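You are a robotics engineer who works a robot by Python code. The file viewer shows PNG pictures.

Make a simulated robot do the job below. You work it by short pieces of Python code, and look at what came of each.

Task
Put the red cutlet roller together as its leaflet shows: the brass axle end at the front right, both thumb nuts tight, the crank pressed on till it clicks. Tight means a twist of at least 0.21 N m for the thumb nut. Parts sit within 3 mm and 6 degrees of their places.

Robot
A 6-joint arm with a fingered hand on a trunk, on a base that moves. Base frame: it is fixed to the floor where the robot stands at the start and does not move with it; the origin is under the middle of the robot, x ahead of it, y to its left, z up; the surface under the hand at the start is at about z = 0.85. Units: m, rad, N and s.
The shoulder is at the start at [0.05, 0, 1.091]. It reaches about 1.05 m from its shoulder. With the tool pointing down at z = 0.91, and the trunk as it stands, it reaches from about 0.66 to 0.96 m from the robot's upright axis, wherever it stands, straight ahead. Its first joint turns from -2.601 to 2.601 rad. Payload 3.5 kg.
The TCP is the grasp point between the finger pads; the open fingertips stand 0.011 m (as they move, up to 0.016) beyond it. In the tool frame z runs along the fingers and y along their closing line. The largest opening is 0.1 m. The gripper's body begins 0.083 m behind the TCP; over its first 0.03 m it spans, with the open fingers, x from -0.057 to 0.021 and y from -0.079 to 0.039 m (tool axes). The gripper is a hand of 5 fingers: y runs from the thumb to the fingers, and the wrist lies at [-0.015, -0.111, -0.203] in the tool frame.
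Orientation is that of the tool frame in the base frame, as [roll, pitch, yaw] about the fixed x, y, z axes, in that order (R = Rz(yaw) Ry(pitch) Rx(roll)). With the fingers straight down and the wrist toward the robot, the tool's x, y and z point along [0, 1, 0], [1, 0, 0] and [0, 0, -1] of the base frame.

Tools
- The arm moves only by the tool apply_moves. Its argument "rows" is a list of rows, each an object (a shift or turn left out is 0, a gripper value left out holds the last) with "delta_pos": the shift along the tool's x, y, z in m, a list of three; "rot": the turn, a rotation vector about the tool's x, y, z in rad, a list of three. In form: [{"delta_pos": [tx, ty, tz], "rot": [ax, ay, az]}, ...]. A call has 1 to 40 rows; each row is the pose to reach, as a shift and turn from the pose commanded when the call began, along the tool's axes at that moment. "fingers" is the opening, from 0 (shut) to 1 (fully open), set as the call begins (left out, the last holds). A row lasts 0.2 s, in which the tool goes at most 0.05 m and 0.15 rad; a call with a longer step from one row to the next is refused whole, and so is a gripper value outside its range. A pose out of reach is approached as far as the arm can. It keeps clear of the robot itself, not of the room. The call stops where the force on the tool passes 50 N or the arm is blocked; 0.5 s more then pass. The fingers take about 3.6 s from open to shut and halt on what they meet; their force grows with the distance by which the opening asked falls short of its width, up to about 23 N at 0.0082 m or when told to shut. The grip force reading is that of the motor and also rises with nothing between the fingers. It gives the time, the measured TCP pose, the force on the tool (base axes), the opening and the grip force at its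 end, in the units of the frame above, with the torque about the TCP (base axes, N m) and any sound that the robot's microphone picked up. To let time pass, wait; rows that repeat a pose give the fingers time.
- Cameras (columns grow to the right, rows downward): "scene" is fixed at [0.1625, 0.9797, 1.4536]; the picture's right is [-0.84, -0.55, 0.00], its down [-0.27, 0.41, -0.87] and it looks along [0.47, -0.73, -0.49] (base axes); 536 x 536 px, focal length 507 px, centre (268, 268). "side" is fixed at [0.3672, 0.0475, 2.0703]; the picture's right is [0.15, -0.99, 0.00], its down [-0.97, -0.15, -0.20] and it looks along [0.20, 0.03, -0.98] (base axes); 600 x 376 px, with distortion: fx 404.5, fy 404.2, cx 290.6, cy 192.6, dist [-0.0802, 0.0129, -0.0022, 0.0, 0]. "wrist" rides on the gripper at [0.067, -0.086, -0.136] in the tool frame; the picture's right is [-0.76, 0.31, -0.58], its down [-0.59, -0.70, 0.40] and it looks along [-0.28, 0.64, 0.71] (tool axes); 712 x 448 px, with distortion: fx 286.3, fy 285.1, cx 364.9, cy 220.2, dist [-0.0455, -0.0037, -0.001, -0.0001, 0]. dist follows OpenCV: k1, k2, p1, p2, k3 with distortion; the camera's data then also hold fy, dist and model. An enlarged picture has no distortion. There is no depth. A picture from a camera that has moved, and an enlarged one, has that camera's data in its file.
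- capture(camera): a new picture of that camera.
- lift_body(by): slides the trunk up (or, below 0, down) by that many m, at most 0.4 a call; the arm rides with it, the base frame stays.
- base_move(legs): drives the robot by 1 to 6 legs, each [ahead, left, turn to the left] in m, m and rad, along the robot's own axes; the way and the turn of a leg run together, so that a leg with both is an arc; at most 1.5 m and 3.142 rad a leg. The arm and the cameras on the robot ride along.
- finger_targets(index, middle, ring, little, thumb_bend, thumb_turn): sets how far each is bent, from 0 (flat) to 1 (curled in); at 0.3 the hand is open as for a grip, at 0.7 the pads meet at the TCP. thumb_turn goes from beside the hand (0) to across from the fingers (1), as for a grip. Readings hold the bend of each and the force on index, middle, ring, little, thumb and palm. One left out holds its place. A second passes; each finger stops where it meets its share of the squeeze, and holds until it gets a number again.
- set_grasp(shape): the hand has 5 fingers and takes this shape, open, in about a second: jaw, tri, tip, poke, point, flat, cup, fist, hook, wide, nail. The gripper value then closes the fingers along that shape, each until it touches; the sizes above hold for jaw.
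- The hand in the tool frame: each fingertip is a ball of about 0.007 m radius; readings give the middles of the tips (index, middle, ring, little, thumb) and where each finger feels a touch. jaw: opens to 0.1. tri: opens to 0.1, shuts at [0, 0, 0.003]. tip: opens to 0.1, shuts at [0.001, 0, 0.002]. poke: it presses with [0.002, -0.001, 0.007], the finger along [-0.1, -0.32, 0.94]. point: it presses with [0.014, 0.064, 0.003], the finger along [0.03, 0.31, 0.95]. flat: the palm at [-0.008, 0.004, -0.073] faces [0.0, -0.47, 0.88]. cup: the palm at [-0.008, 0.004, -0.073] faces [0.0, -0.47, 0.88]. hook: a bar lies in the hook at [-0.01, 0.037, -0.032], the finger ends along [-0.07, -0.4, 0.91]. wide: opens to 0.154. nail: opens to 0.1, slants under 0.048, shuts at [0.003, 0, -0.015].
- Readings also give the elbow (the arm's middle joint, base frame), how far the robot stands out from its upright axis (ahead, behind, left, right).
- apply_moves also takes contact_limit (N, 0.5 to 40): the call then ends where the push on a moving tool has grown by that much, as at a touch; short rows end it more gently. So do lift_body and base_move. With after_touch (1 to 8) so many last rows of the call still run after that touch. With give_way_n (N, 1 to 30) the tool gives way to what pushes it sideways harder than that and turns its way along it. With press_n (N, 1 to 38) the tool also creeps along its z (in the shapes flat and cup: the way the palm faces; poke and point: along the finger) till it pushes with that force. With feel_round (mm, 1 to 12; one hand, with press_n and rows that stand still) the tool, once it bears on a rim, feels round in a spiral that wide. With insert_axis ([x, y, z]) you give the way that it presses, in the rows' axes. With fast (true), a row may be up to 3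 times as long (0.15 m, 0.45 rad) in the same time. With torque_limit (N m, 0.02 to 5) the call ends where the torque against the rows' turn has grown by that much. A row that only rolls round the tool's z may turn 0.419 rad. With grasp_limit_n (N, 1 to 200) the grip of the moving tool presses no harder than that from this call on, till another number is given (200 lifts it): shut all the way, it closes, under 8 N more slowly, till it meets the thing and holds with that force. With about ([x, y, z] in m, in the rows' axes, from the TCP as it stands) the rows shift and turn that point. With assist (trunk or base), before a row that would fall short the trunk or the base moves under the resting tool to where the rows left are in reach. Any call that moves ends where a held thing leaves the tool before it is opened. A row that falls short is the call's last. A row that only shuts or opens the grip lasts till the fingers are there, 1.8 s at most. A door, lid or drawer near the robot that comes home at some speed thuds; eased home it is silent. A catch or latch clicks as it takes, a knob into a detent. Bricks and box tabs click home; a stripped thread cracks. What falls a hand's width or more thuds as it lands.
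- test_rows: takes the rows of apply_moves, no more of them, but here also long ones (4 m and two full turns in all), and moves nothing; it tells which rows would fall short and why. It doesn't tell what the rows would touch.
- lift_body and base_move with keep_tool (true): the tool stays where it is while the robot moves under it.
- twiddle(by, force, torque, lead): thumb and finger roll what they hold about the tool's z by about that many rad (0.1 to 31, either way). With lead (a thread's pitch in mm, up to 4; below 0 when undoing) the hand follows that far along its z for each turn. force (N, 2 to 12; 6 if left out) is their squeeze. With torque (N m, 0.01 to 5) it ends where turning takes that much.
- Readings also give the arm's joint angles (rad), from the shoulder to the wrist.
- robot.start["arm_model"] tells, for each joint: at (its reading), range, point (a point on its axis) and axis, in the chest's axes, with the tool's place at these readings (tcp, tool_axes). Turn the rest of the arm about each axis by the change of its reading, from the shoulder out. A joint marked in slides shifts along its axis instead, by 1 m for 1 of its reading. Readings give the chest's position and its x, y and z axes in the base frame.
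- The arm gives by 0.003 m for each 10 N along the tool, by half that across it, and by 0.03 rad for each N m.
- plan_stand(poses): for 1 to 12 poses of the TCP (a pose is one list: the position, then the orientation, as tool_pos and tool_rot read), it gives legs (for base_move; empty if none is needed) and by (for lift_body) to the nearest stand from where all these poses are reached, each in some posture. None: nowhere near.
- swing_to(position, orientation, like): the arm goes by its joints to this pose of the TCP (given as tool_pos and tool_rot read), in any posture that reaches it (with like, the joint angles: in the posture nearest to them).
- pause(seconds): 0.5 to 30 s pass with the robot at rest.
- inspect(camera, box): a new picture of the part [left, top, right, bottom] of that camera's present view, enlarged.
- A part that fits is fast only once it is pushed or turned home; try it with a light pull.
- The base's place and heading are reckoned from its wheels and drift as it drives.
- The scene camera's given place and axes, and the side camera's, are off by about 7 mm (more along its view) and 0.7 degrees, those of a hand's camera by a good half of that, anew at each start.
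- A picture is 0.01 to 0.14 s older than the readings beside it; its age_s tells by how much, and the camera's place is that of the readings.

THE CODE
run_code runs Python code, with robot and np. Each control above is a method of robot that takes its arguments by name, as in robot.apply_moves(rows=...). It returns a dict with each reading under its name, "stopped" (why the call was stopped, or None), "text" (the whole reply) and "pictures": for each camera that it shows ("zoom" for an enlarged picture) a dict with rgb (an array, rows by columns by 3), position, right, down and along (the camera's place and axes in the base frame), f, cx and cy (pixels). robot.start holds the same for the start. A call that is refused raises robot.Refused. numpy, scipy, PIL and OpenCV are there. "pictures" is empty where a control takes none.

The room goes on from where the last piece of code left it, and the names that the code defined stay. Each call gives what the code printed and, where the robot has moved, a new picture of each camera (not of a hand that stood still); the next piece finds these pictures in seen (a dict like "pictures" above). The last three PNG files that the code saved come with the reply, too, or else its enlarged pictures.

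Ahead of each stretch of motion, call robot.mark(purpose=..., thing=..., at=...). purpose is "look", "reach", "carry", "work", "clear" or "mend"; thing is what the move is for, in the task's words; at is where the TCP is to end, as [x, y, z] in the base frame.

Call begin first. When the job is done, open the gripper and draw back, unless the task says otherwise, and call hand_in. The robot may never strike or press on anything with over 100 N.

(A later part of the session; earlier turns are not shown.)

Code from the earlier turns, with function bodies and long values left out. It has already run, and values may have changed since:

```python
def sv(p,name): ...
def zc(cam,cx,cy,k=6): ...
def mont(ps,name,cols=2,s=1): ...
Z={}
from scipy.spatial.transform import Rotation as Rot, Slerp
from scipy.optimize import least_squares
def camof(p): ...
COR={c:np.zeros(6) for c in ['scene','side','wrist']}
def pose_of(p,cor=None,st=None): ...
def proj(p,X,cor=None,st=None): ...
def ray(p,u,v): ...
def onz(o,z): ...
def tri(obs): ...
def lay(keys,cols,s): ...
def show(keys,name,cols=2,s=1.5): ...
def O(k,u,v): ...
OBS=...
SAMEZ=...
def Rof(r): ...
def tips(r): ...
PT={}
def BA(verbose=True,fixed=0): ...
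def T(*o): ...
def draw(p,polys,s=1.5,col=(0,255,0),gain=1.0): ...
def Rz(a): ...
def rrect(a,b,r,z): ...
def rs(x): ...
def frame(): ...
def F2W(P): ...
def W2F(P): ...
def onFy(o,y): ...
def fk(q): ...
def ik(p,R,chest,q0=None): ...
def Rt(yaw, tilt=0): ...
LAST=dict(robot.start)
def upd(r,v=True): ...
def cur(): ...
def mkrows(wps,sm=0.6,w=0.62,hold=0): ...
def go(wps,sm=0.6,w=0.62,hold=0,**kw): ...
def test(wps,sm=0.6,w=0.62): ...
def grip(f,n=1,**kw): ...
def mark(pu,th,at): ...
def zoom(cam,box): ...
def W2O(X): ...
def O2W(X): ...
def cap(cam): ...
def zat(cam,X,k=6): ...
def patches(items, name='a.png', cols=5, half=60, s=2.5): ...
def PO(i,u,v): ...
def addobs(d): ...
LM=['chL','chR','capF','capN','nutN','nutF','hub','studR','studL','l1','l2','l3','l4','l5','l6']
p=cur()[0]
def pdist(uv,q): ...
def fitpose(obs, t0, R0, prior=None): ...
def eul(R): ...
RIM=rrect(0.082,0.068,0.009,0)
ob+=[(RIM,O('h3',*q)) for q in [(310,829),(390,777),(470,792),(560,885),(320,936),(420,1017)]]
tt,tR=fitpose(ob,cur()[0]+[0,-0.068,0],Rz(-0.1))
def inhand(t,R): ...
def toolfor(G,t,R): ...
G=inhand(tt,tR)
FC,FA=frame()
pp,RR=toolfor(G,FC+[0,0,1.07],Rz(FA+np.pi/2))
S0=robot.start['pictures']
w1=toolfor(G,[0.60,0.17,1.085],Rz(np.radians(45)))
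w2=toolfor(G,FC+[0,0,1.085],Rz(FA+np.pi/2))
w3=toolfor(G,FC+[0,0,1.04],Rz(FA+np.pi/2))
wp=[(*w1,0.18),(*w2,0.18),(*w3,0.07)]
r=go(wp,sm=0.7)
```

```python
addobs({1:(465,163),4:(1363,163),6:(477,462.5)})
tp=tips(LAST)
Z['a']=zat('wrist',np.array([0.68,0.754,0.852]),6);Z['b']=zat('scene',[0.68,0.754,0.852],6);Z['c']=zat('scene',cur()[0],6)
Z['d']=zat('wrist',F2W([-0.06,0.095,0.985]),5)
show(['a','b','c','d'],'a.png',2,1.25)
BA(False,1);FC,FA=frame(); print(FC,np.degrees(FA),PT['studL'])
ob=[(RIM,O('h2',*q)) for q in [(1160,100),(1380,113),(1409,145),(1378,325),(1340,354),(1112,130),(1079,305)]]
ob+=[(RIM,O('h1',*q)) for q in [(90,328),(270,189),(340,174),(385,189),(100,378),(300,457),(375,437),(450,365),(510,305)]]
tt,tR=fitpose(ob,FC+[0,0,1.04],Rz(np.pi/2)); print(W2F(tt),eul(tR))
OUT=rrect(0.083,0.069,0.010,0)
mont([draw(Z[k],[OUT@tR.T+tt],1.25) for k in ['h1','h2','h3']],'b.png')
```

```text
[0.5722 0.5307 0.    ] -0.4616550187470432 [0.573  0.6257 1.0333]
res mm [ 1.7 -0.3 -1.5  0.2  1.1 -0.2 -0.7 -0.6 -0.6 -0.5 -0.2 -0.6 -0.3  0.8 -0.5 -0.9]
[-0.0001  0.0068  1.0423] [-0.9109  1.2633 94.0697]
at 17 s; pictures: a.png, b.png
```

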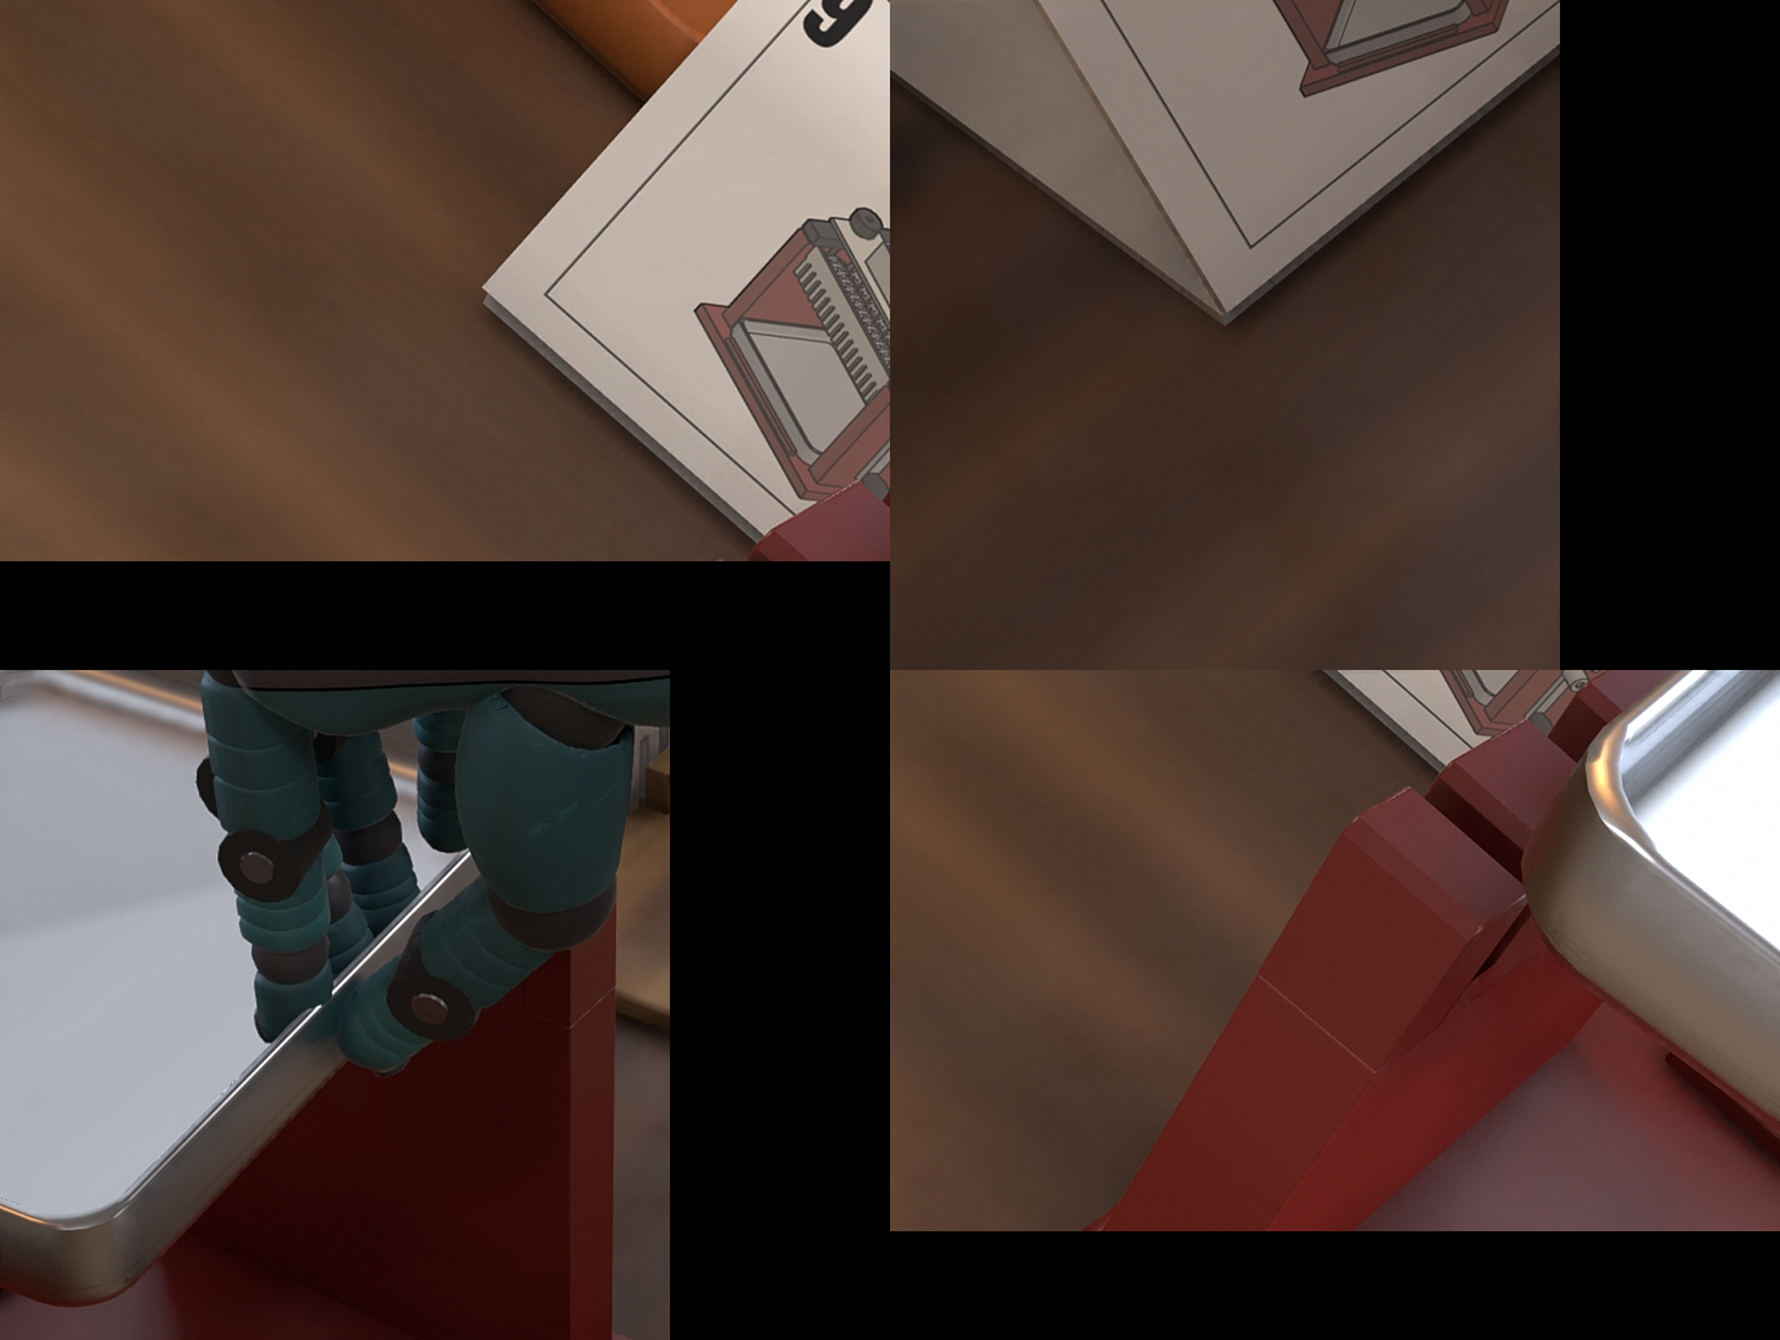

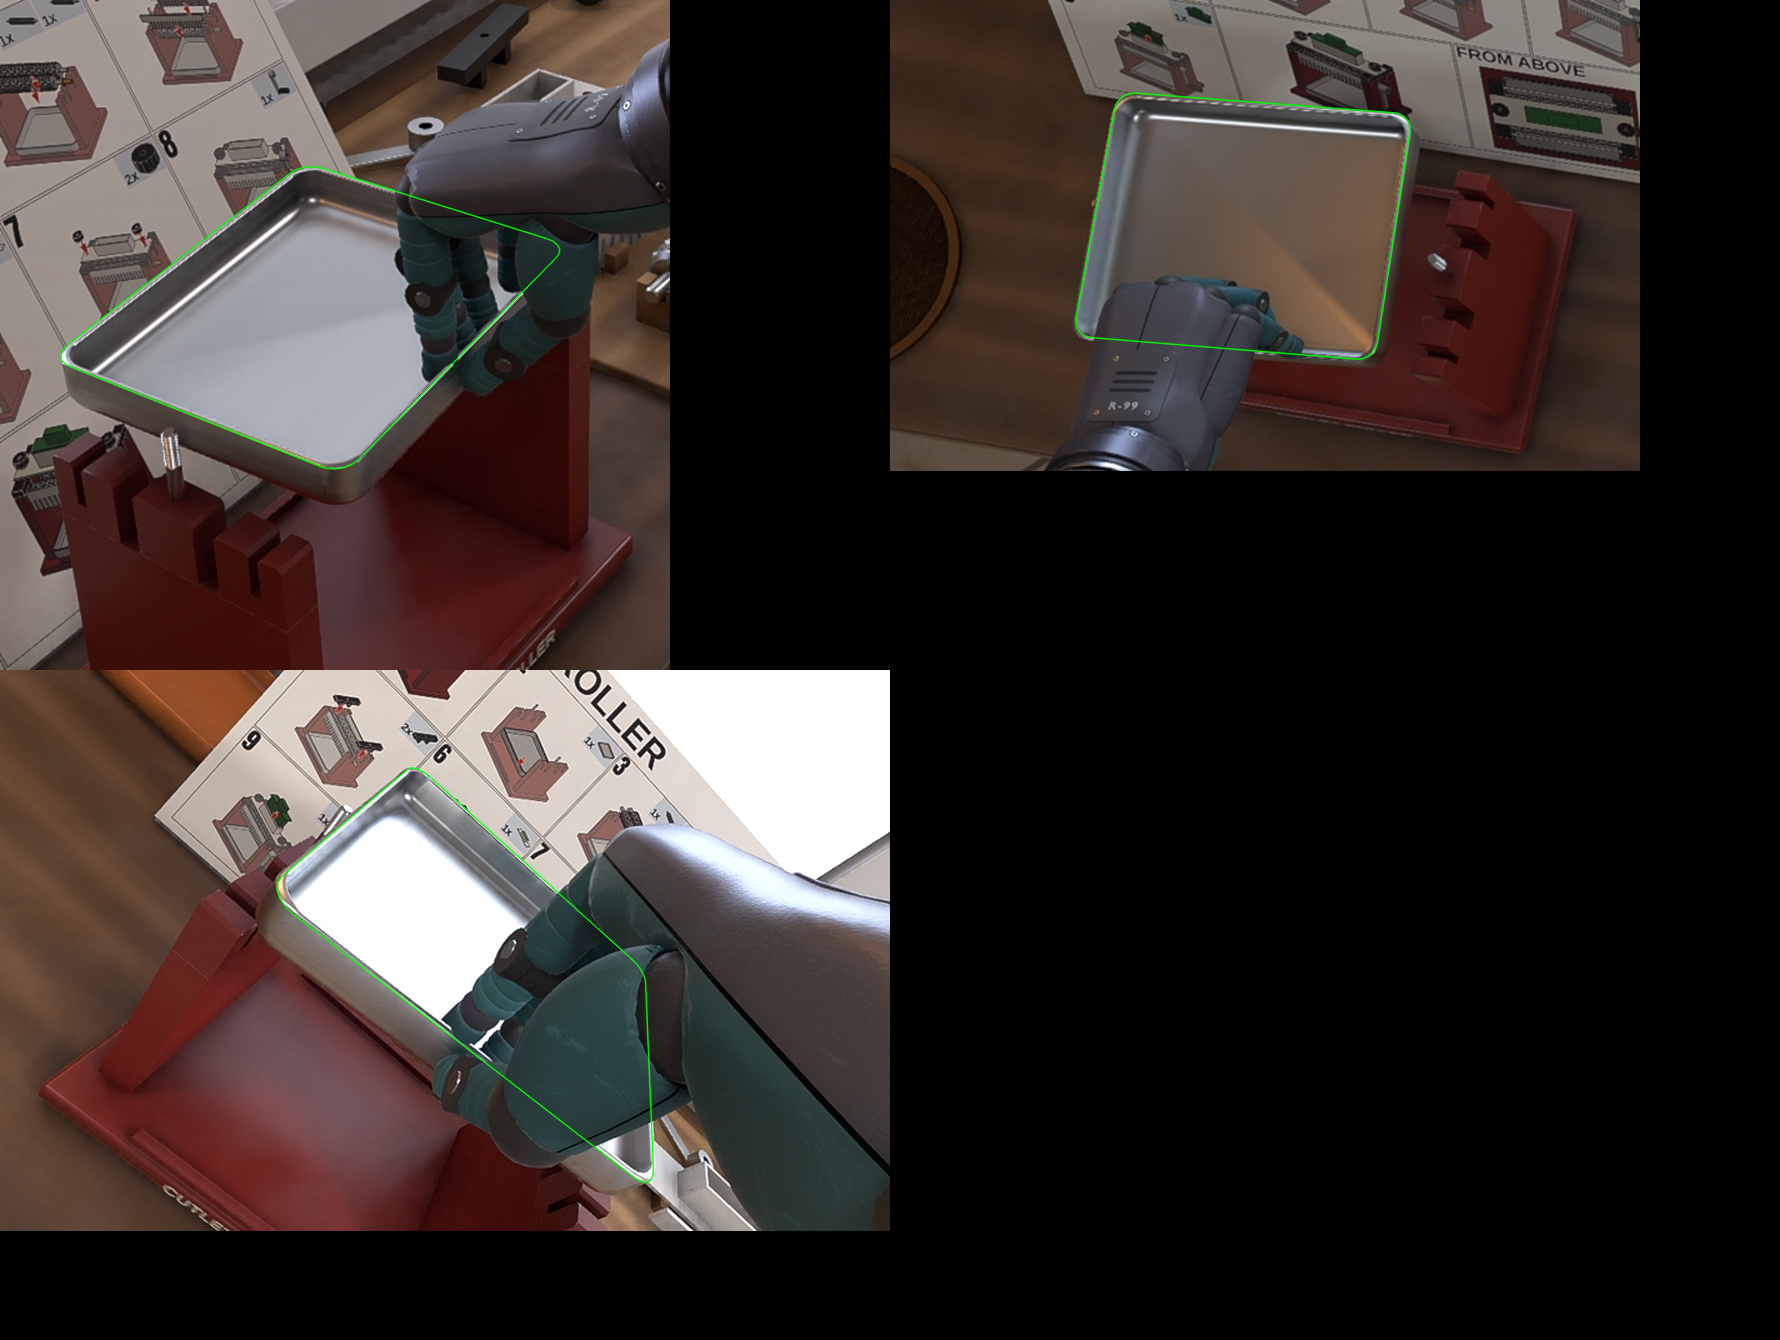

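```python
OBS['leaf']=[O('a',546,294),O('b',1251.5,247),O('s_l2',1092.5,962)]
OBS['seamLo']=[O('d',1260,975),O('c_fL',662,617)]
OBS['seamLi']=[O('d',1377,1073),O('c_fL',741,546),O('s_fL',309,427)]
SAMEZ.append(['seamLo','seamLi'])
BA(False,1);FC,FA=frame(); print(FC,np.degrees(FA),PT['studL'],W2F(PT['seamLo']),W2F(PT['seamLi']),COR)
ob+=[(RIM,O('h3',*q)) for q in [(310,854),(385,787),(440,789),(540,877),(320,928),(420,1008)]]
tt,tR=fitpose(ob,FC+[0,0,1.04],Rz(np.pi/2)); print(W2F(tt),eul(tR)); G=inhand(tt,tR)
RT=Rz(FA+np.pi/2)
r=go([(*toolfor(G,FC+[0,0,1.029],RT),0.03)],sm=0.4)
def trayview(k3=1.6):
    p,Rh=cur(); t=p+Rh@G[0]; R=Rh@G[1]; print(W2F(t),eul(R))
    Z['h1']=zat('scene',t,3.2);Z['h2']=zat('side',t,4.5);Z['h3']=zc('wrist',350,215,k3)
    lay(['h1','h2','h3'],2,1.25); mont([draw(Z[k],[OUT@R.T+t],1.25) for k in ['h1','h2','h3']],'b.png')
trayview()
```

```text
[0.5729 0.5307 0.    ] -0.5087893887233874 [0.5737 0.6256 1.033 ] [-0.0597  0.1035  0.9712] [-0.0599  0.086   0.9712] {'scene': array([-0.005 ,  0.0036,  0.0003,  0.0043, -0.0042,  0.0015]), 'side': array([-0.002 , -0.0002,  0.013 , -0.0019, -0.0016, -0.0036]), 'wrist': array([ 0.0021,  0.002 , -0.0063,  0.0018,  0.0003,  0.0072])}
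res mm [ 1.6 -0.3 -1.8 -0.1  1.2  0.3 -0.1 -0.6 -0.6 -0.7 -0.3 -0.3 -0.2  0.6 -0.7 -1.  -0.6 -1.4  0.6 -0.1  0.5 -0.3]
[-0.0002  0.0072  1.0422] [-0.7424  1.2566 94.0409]
t 18.3 stop None pos [0.5046, 0.5351, 1.0233] rot [2.92, -0.007, 1.632] F [-0.5, 0.8, -2.2] T [0.0, 0.1, -0.02] open 0.0 gf 22.3 [14.7, 8.7, 1.7, 0.0, 24.6, 0.0]
   + touch : [[0.0068, 0.0017, -0.0012], [-0.0057, -0.0001, 0.0017], [-0.0283, 0.0002, -0.0013], None, [-0.0003, -0.0028, 0.0038]]
   + joints allow a turn about the tool's z of : [1.571, -2.793]
[-0.0007 -0.0004  1.0298] [-0.0711 -0.1324 89.518 ]
at 18 s; pictures: scene, wrist, side, b.png
```

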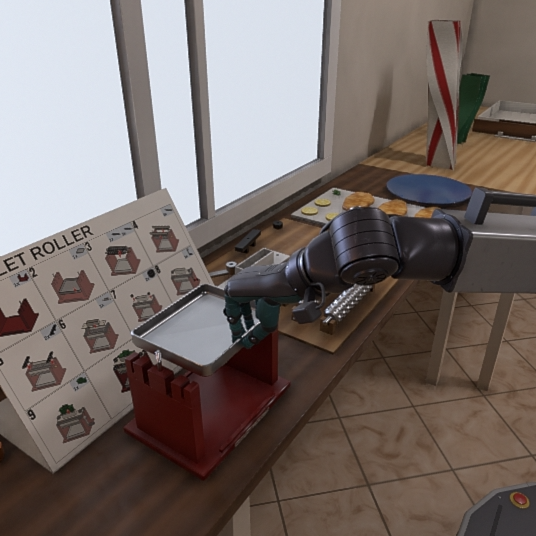

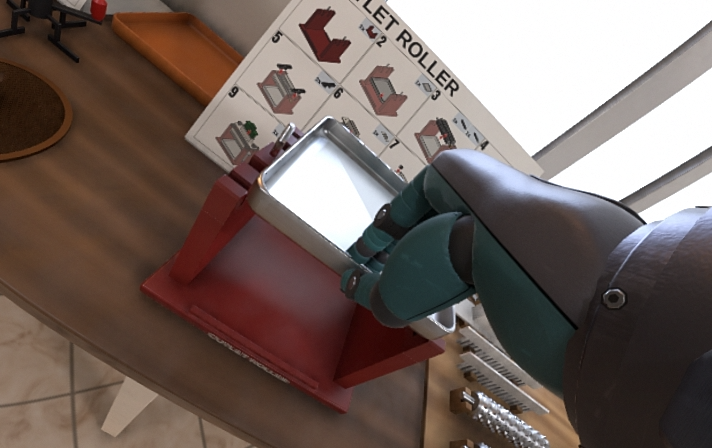

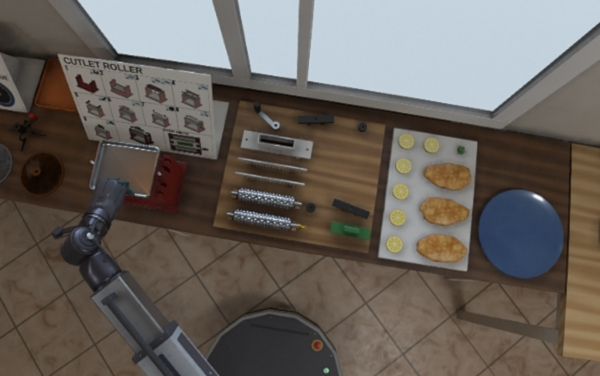

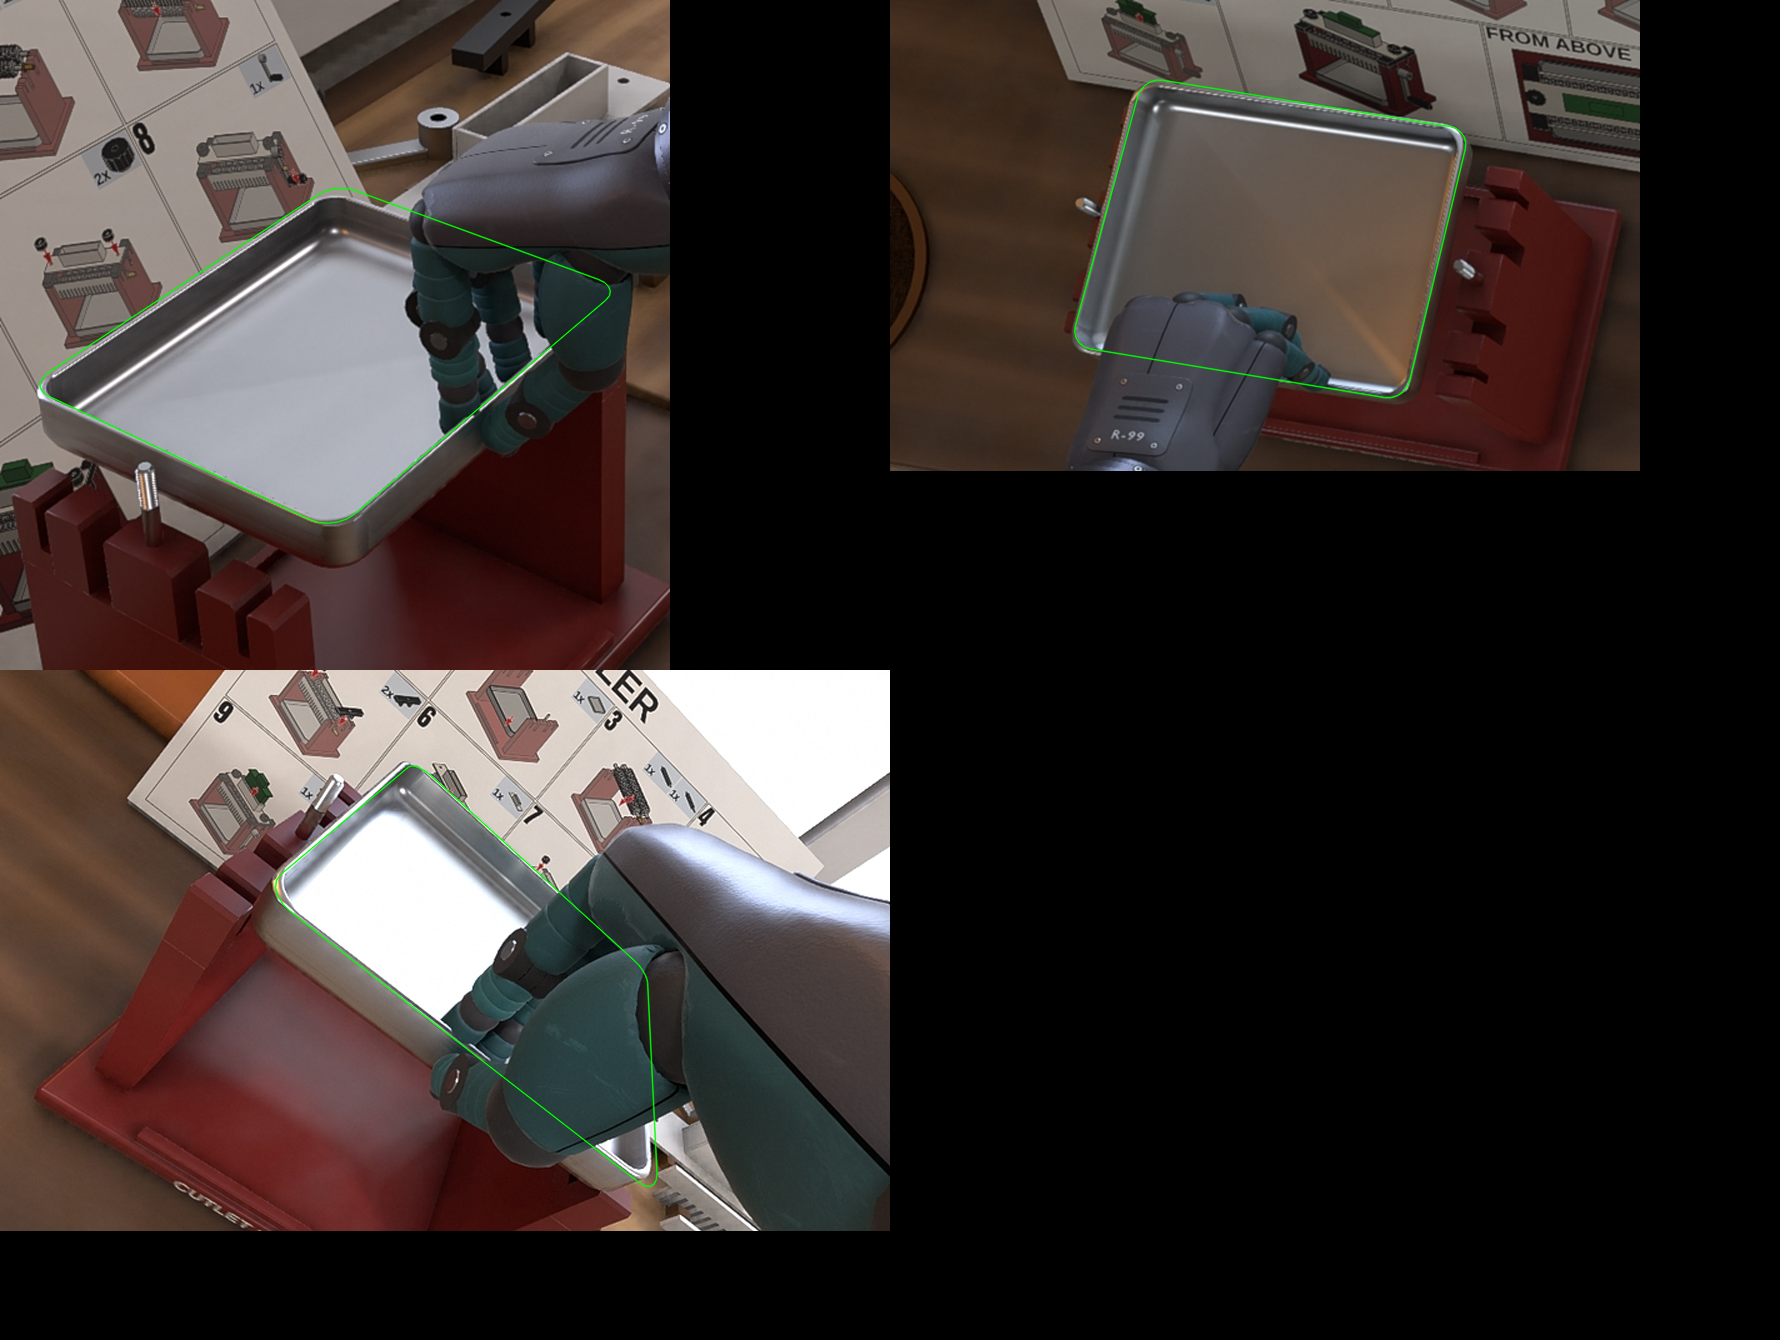

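```python
p,Rh=cur(); t=p+Rh@G[0]+[0,0.0012,-0.001]; R=Rz(0.006)@Rh@G[1]; G=inhand(t,R)
r=go([(*toolfor(G,FC+[0,0,1.024],RT),0.025),(*toolfor(G,FC+[0,0,0.985],RT),0.025)],sm=0.2,contact_limit=3)
if not r['stopped']:
    r=go([(*toolfor(G,FC+[0,0,0.901],RT),0.06)],sm=0.4)
trayview(); show(['h1','h2','h3'],'a.png',2,1.25)
```

```text
t 20.8 stop None pos [0.5055, 0.534, 0.9809] rot [2.922, -0.005, 1.626] F [0.1, 0.5, -1.5] T [-0.01, 0.1, 0.04] open 0.0 gf 22.5 [12.9, 9.4, 2.2, 0.0, 23.9, 0.0]
   + touch : [[0.0066, 0.0018, -0.0008], [-0.0057, -0.0001, 0.0034], [-0.0267, -0.0006, -0.0006], None, [0.0015, -0.0033, 0.0041]]
   + joints allow a turn about the tool's z of : [1.571, -2.967]
t 23.0 stop None pos [0.5056, 0.5347, 0.8924] rot [2.922, -0.004, 1.627] F [0.2, 0.5, -1.5] T [-0.05, 0.1, 0.12] open 0.0 gf 23.1 [14.3, 7.6, 2.1, 0.1, 23.9, 0.1]
   + touch : [[0.0067, 0.0009, -0.002], [-0.0127, -0.002, 0.0022], [-0.0273, -0.0014, -0.0004], None, [-0.0011, -0.0026, 0.0045]]
   + joints allow a turn about the tool's z of : [1.92, -3.316]
[0.0003 0.     0.8978] [ 0.0323  0.0464 89.5758]
at 23 s; pictures: scene, wrist, side, b.png, a.png
```

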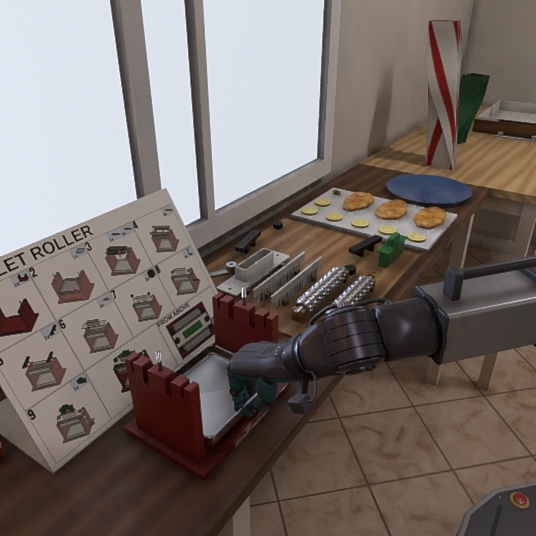

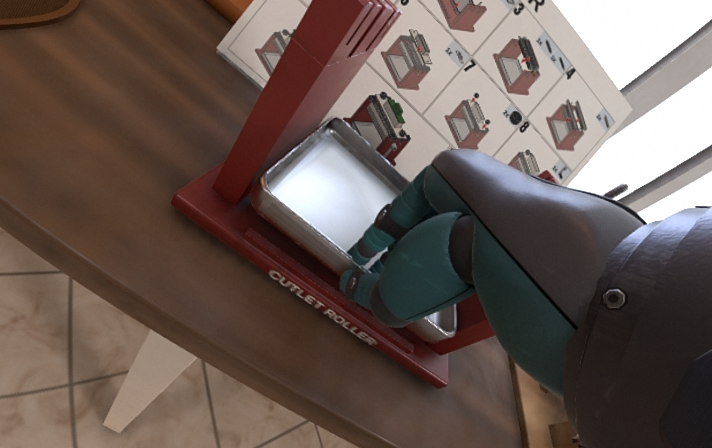

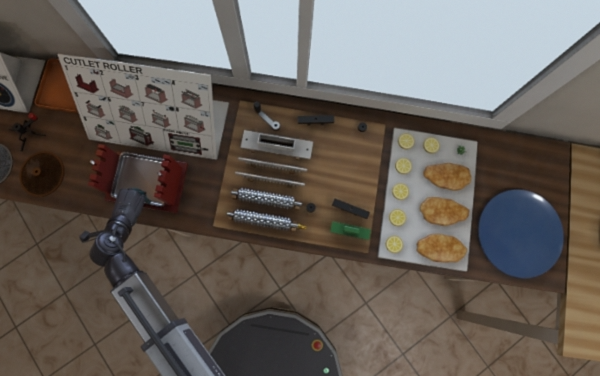

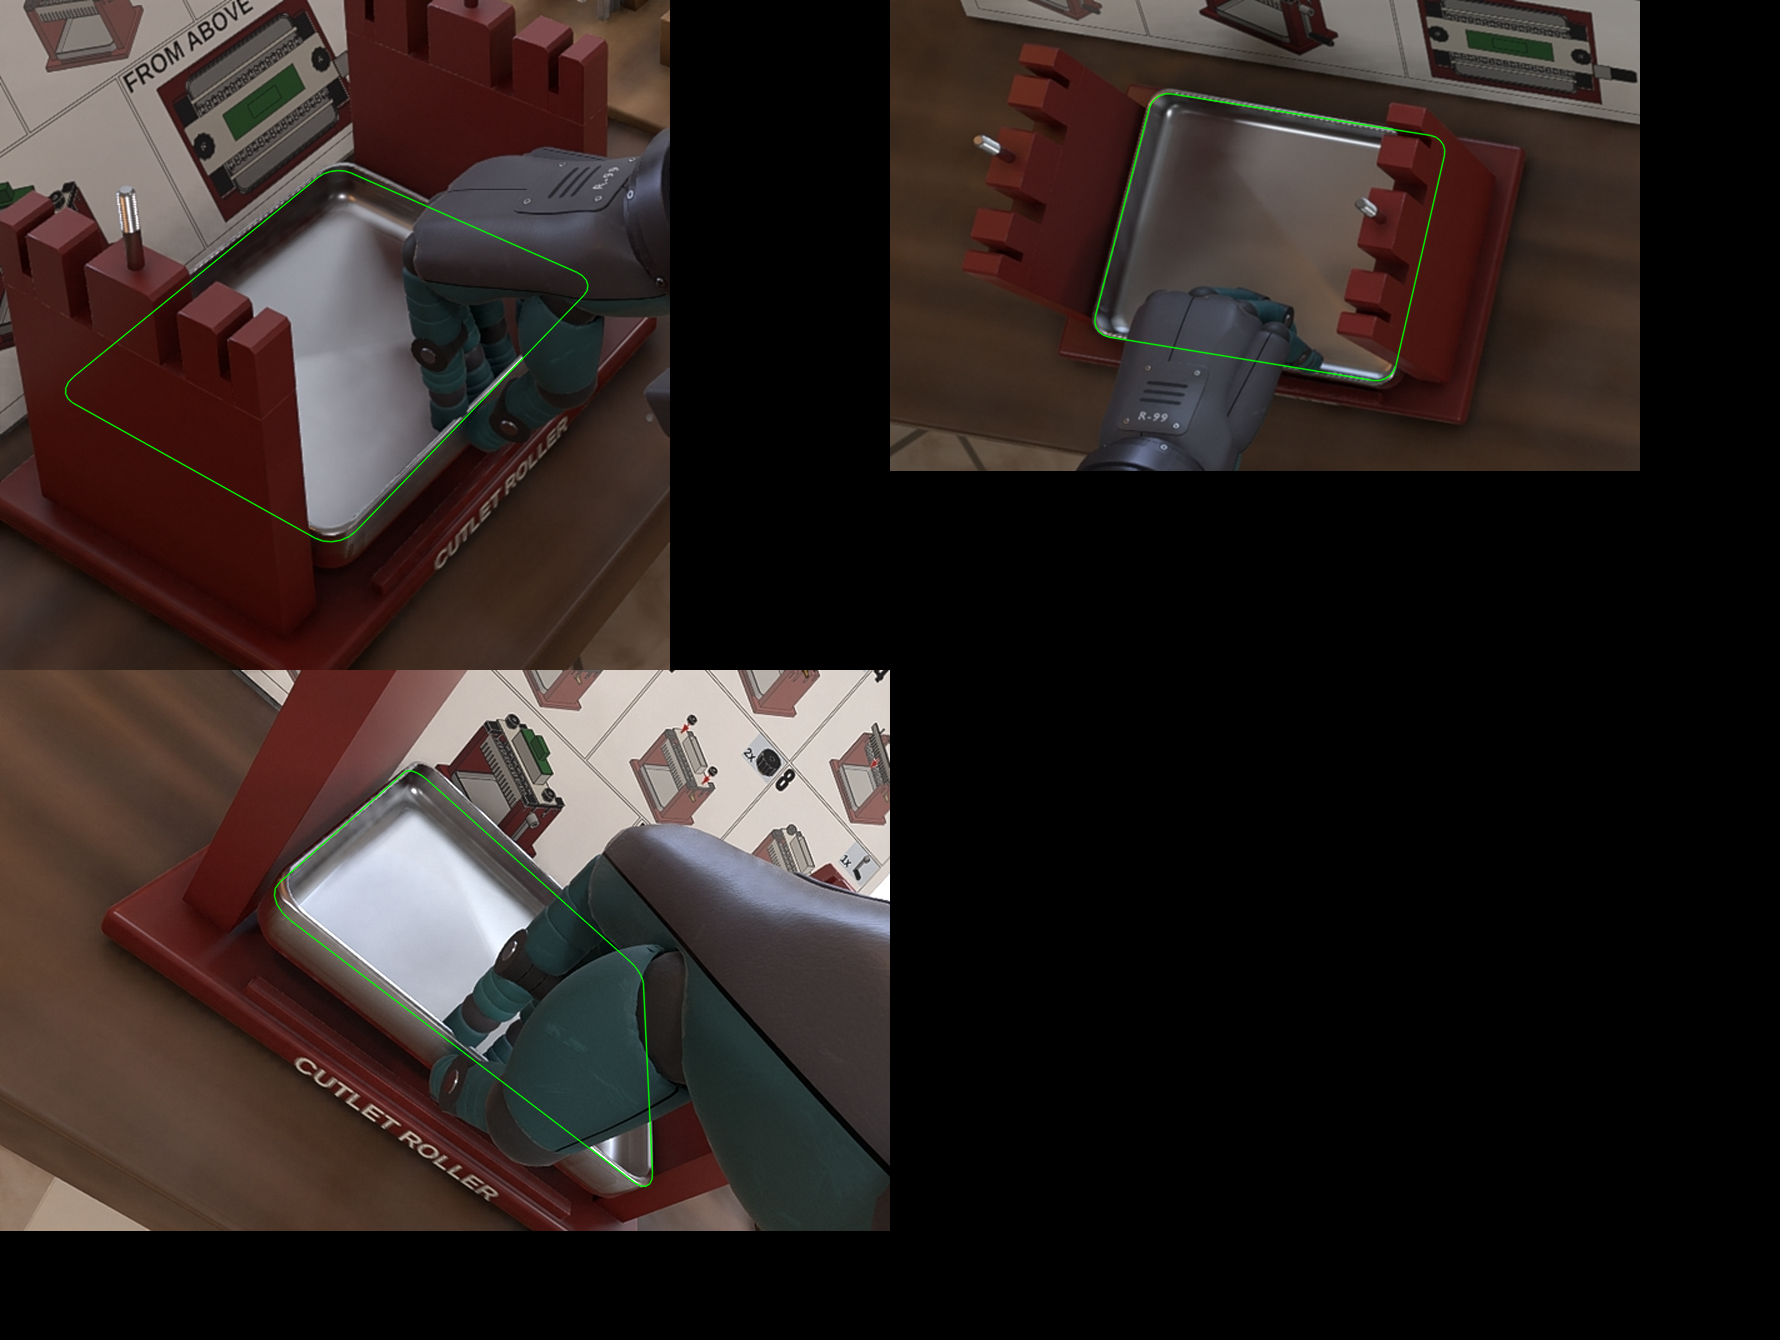

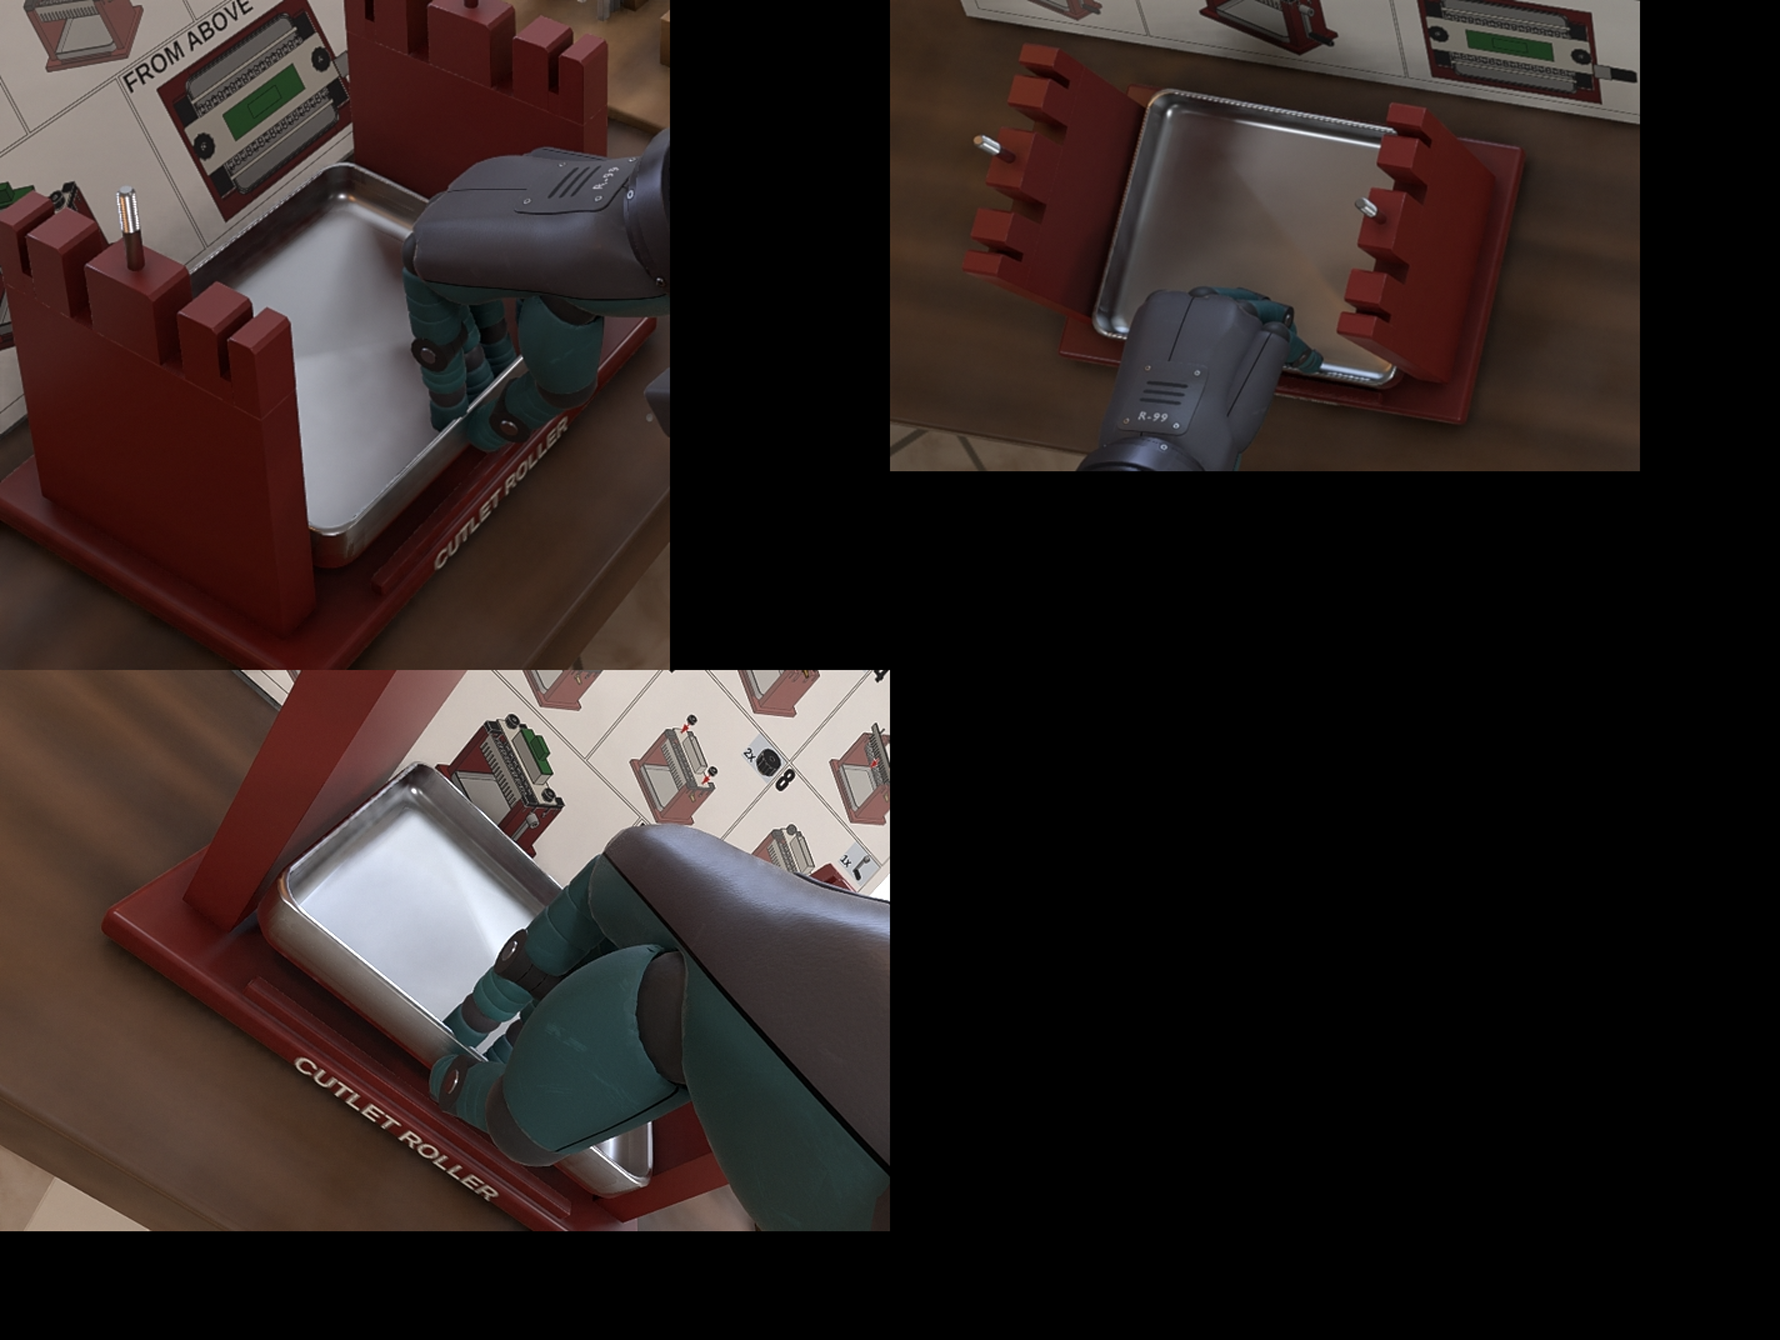

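```python
def camT(p): return np.array(p['position']),np.array([p['right'],p['down'],p['along']]).T
tc,Rc=camT(S0['wrist']); R0=Rof(robot.start); TCAM=(R0.T@(tc-robot.start['tool_pos']),R0.T@Rc); print(TCAM)
def settled():
    tc,Rc=camT(robot.capture(camera='wrist')['pictures']['wrist']); R=Rot.from_matrix(Rc@TCAM[1].T).as_matrix(); return tc-R@TCAM[0],R
print(settled()[0],cur()[0],eul(settled()[1]),eul(cur()[1])); print(robot.capture(camera='wrist')['text'])
ob=[(RIM,O('h2',*q)) for q in [(1190,94),(1380,129),(1143,120),(1098,300),(1120,337),(1300,369),(1370,381)]]
ob+=[(RIM,O('h1',*q)) for q in [(200,266),(310,180),(365,170),(420,196),(370,511),(450,429),(510,369)]]
ob+=[(RIM,O('h3',*q)) for q in [(310,847),(385,783),(450,783),(550,876),(320,921),(420,1002)]]
tt,tR=fitpose(ob,FC+[0,0,0.9],Rz(np.pi/2)); print(W2F(tt),eul(tR))
print(W2F(T(O('s_fR',926,431),O('c_fB',665,1288))[0]),W2F(T(O('s_fL',447,488),O('c_fB',541,1348),O('h3',229,932))[0]))
```

```text
(array([ 0.0675, -0.0857, -0.1361]), array([[-0.7597, -0.5862, -0.2814],
       [ 0.3043, -0.703 ,  0.6427],
       [-0.5747,  0.4027,  0.7125]]))
[0.506  0.5339 0.8948] [0.5056 0.5347 0.8924] [167.5756  -0.0674  93.2026] [167.4183  -0.2292  93.2202]
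taken
res mm [-1.2 -0.5  0.6  2.  -0.3 -0.   0.2  0.4  0.3 -0.2 -0.2 -1.9 -1.1 -0.9 -1.  -1.5  0.  -0.   1.5  1.1]
[-0.001   0.0007  0.9033] [-1.095  -0.5074 88.7516]
[-0.0712  0.0696  0.8719] [-0.06    0.087   0.8679]
at 23 s; pictures: none, as the robot has not moved
```

```python
POSE=[settled()]
def cur(): return POSE[0][0].copy(),POSE[0][1].copy()
def sync(): POSE[0]=settled(); return cur()
def go(wps,sm=0.6,w=0.62,hold=0,**kw):
    rows=mkrows(wps,sm,w,hold); p0,R0=cur()
    r=upd(robot.apply_moves(rows=rows,**kw))
    if r['stopped'] or any(k in kw for k in ('press_n','give_way_n','assist')): sync()
    else: POSE[0]=(p0+R0@rows[-1]['delta_pos'],R0@Rot.from_rotvec(rows[-1]['rot']).as_matrix())
    return r
def tips(r=None):
    p,R=cur(); return p+np.array(LAST['fingertips'])@R.T
G=inhand(tt,tR)
r=go([(*toolfor(G,FC+[0,0,0.896],RT),0.02),(*toolfor(G,FC+[0,0,0.8865],RT),0.012)],sm=0.2,contact_limit=2.5)
print(sync()[0]); trayview()
```

```text
t 24.6 stop stopped in row 5: the force on the tool changed by as much as was asked; the commanded pose now lies on the row's line, as far along as the tool got pos [0.5057, 0.5357, 0.8842] rot [2.939, 0.0, 1.637] F [0.0, 0.3, -1.1] T [0.0, 0.11, 0.04] open 0.0 gf 23.1 [15.0, 7.6, 1.5, 0.0, 24.3, 0.0]
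   + touch : [[0.0063, 0.0023, -0.0006], [-0.013, -0.0006, 0.0022], [-0.0275, -0.0019, -0.0017], None, [-0.0005, -0.0032, 0.0044]]
   + joints allow a turn about the tool's z of : [1.92, -3.316]
   + stopped in row 5 : the force on the tool changed by as much as was asked; the commanded pose now lies on the row's line, as far along as the tool got
[0.5049 0.5317 0.8862]
[-0.0019 -0.0008  0.8935] [-0.0789 -0.177  89.2825]
at 25 s; pictures: scene, wrist, side, b.png
```

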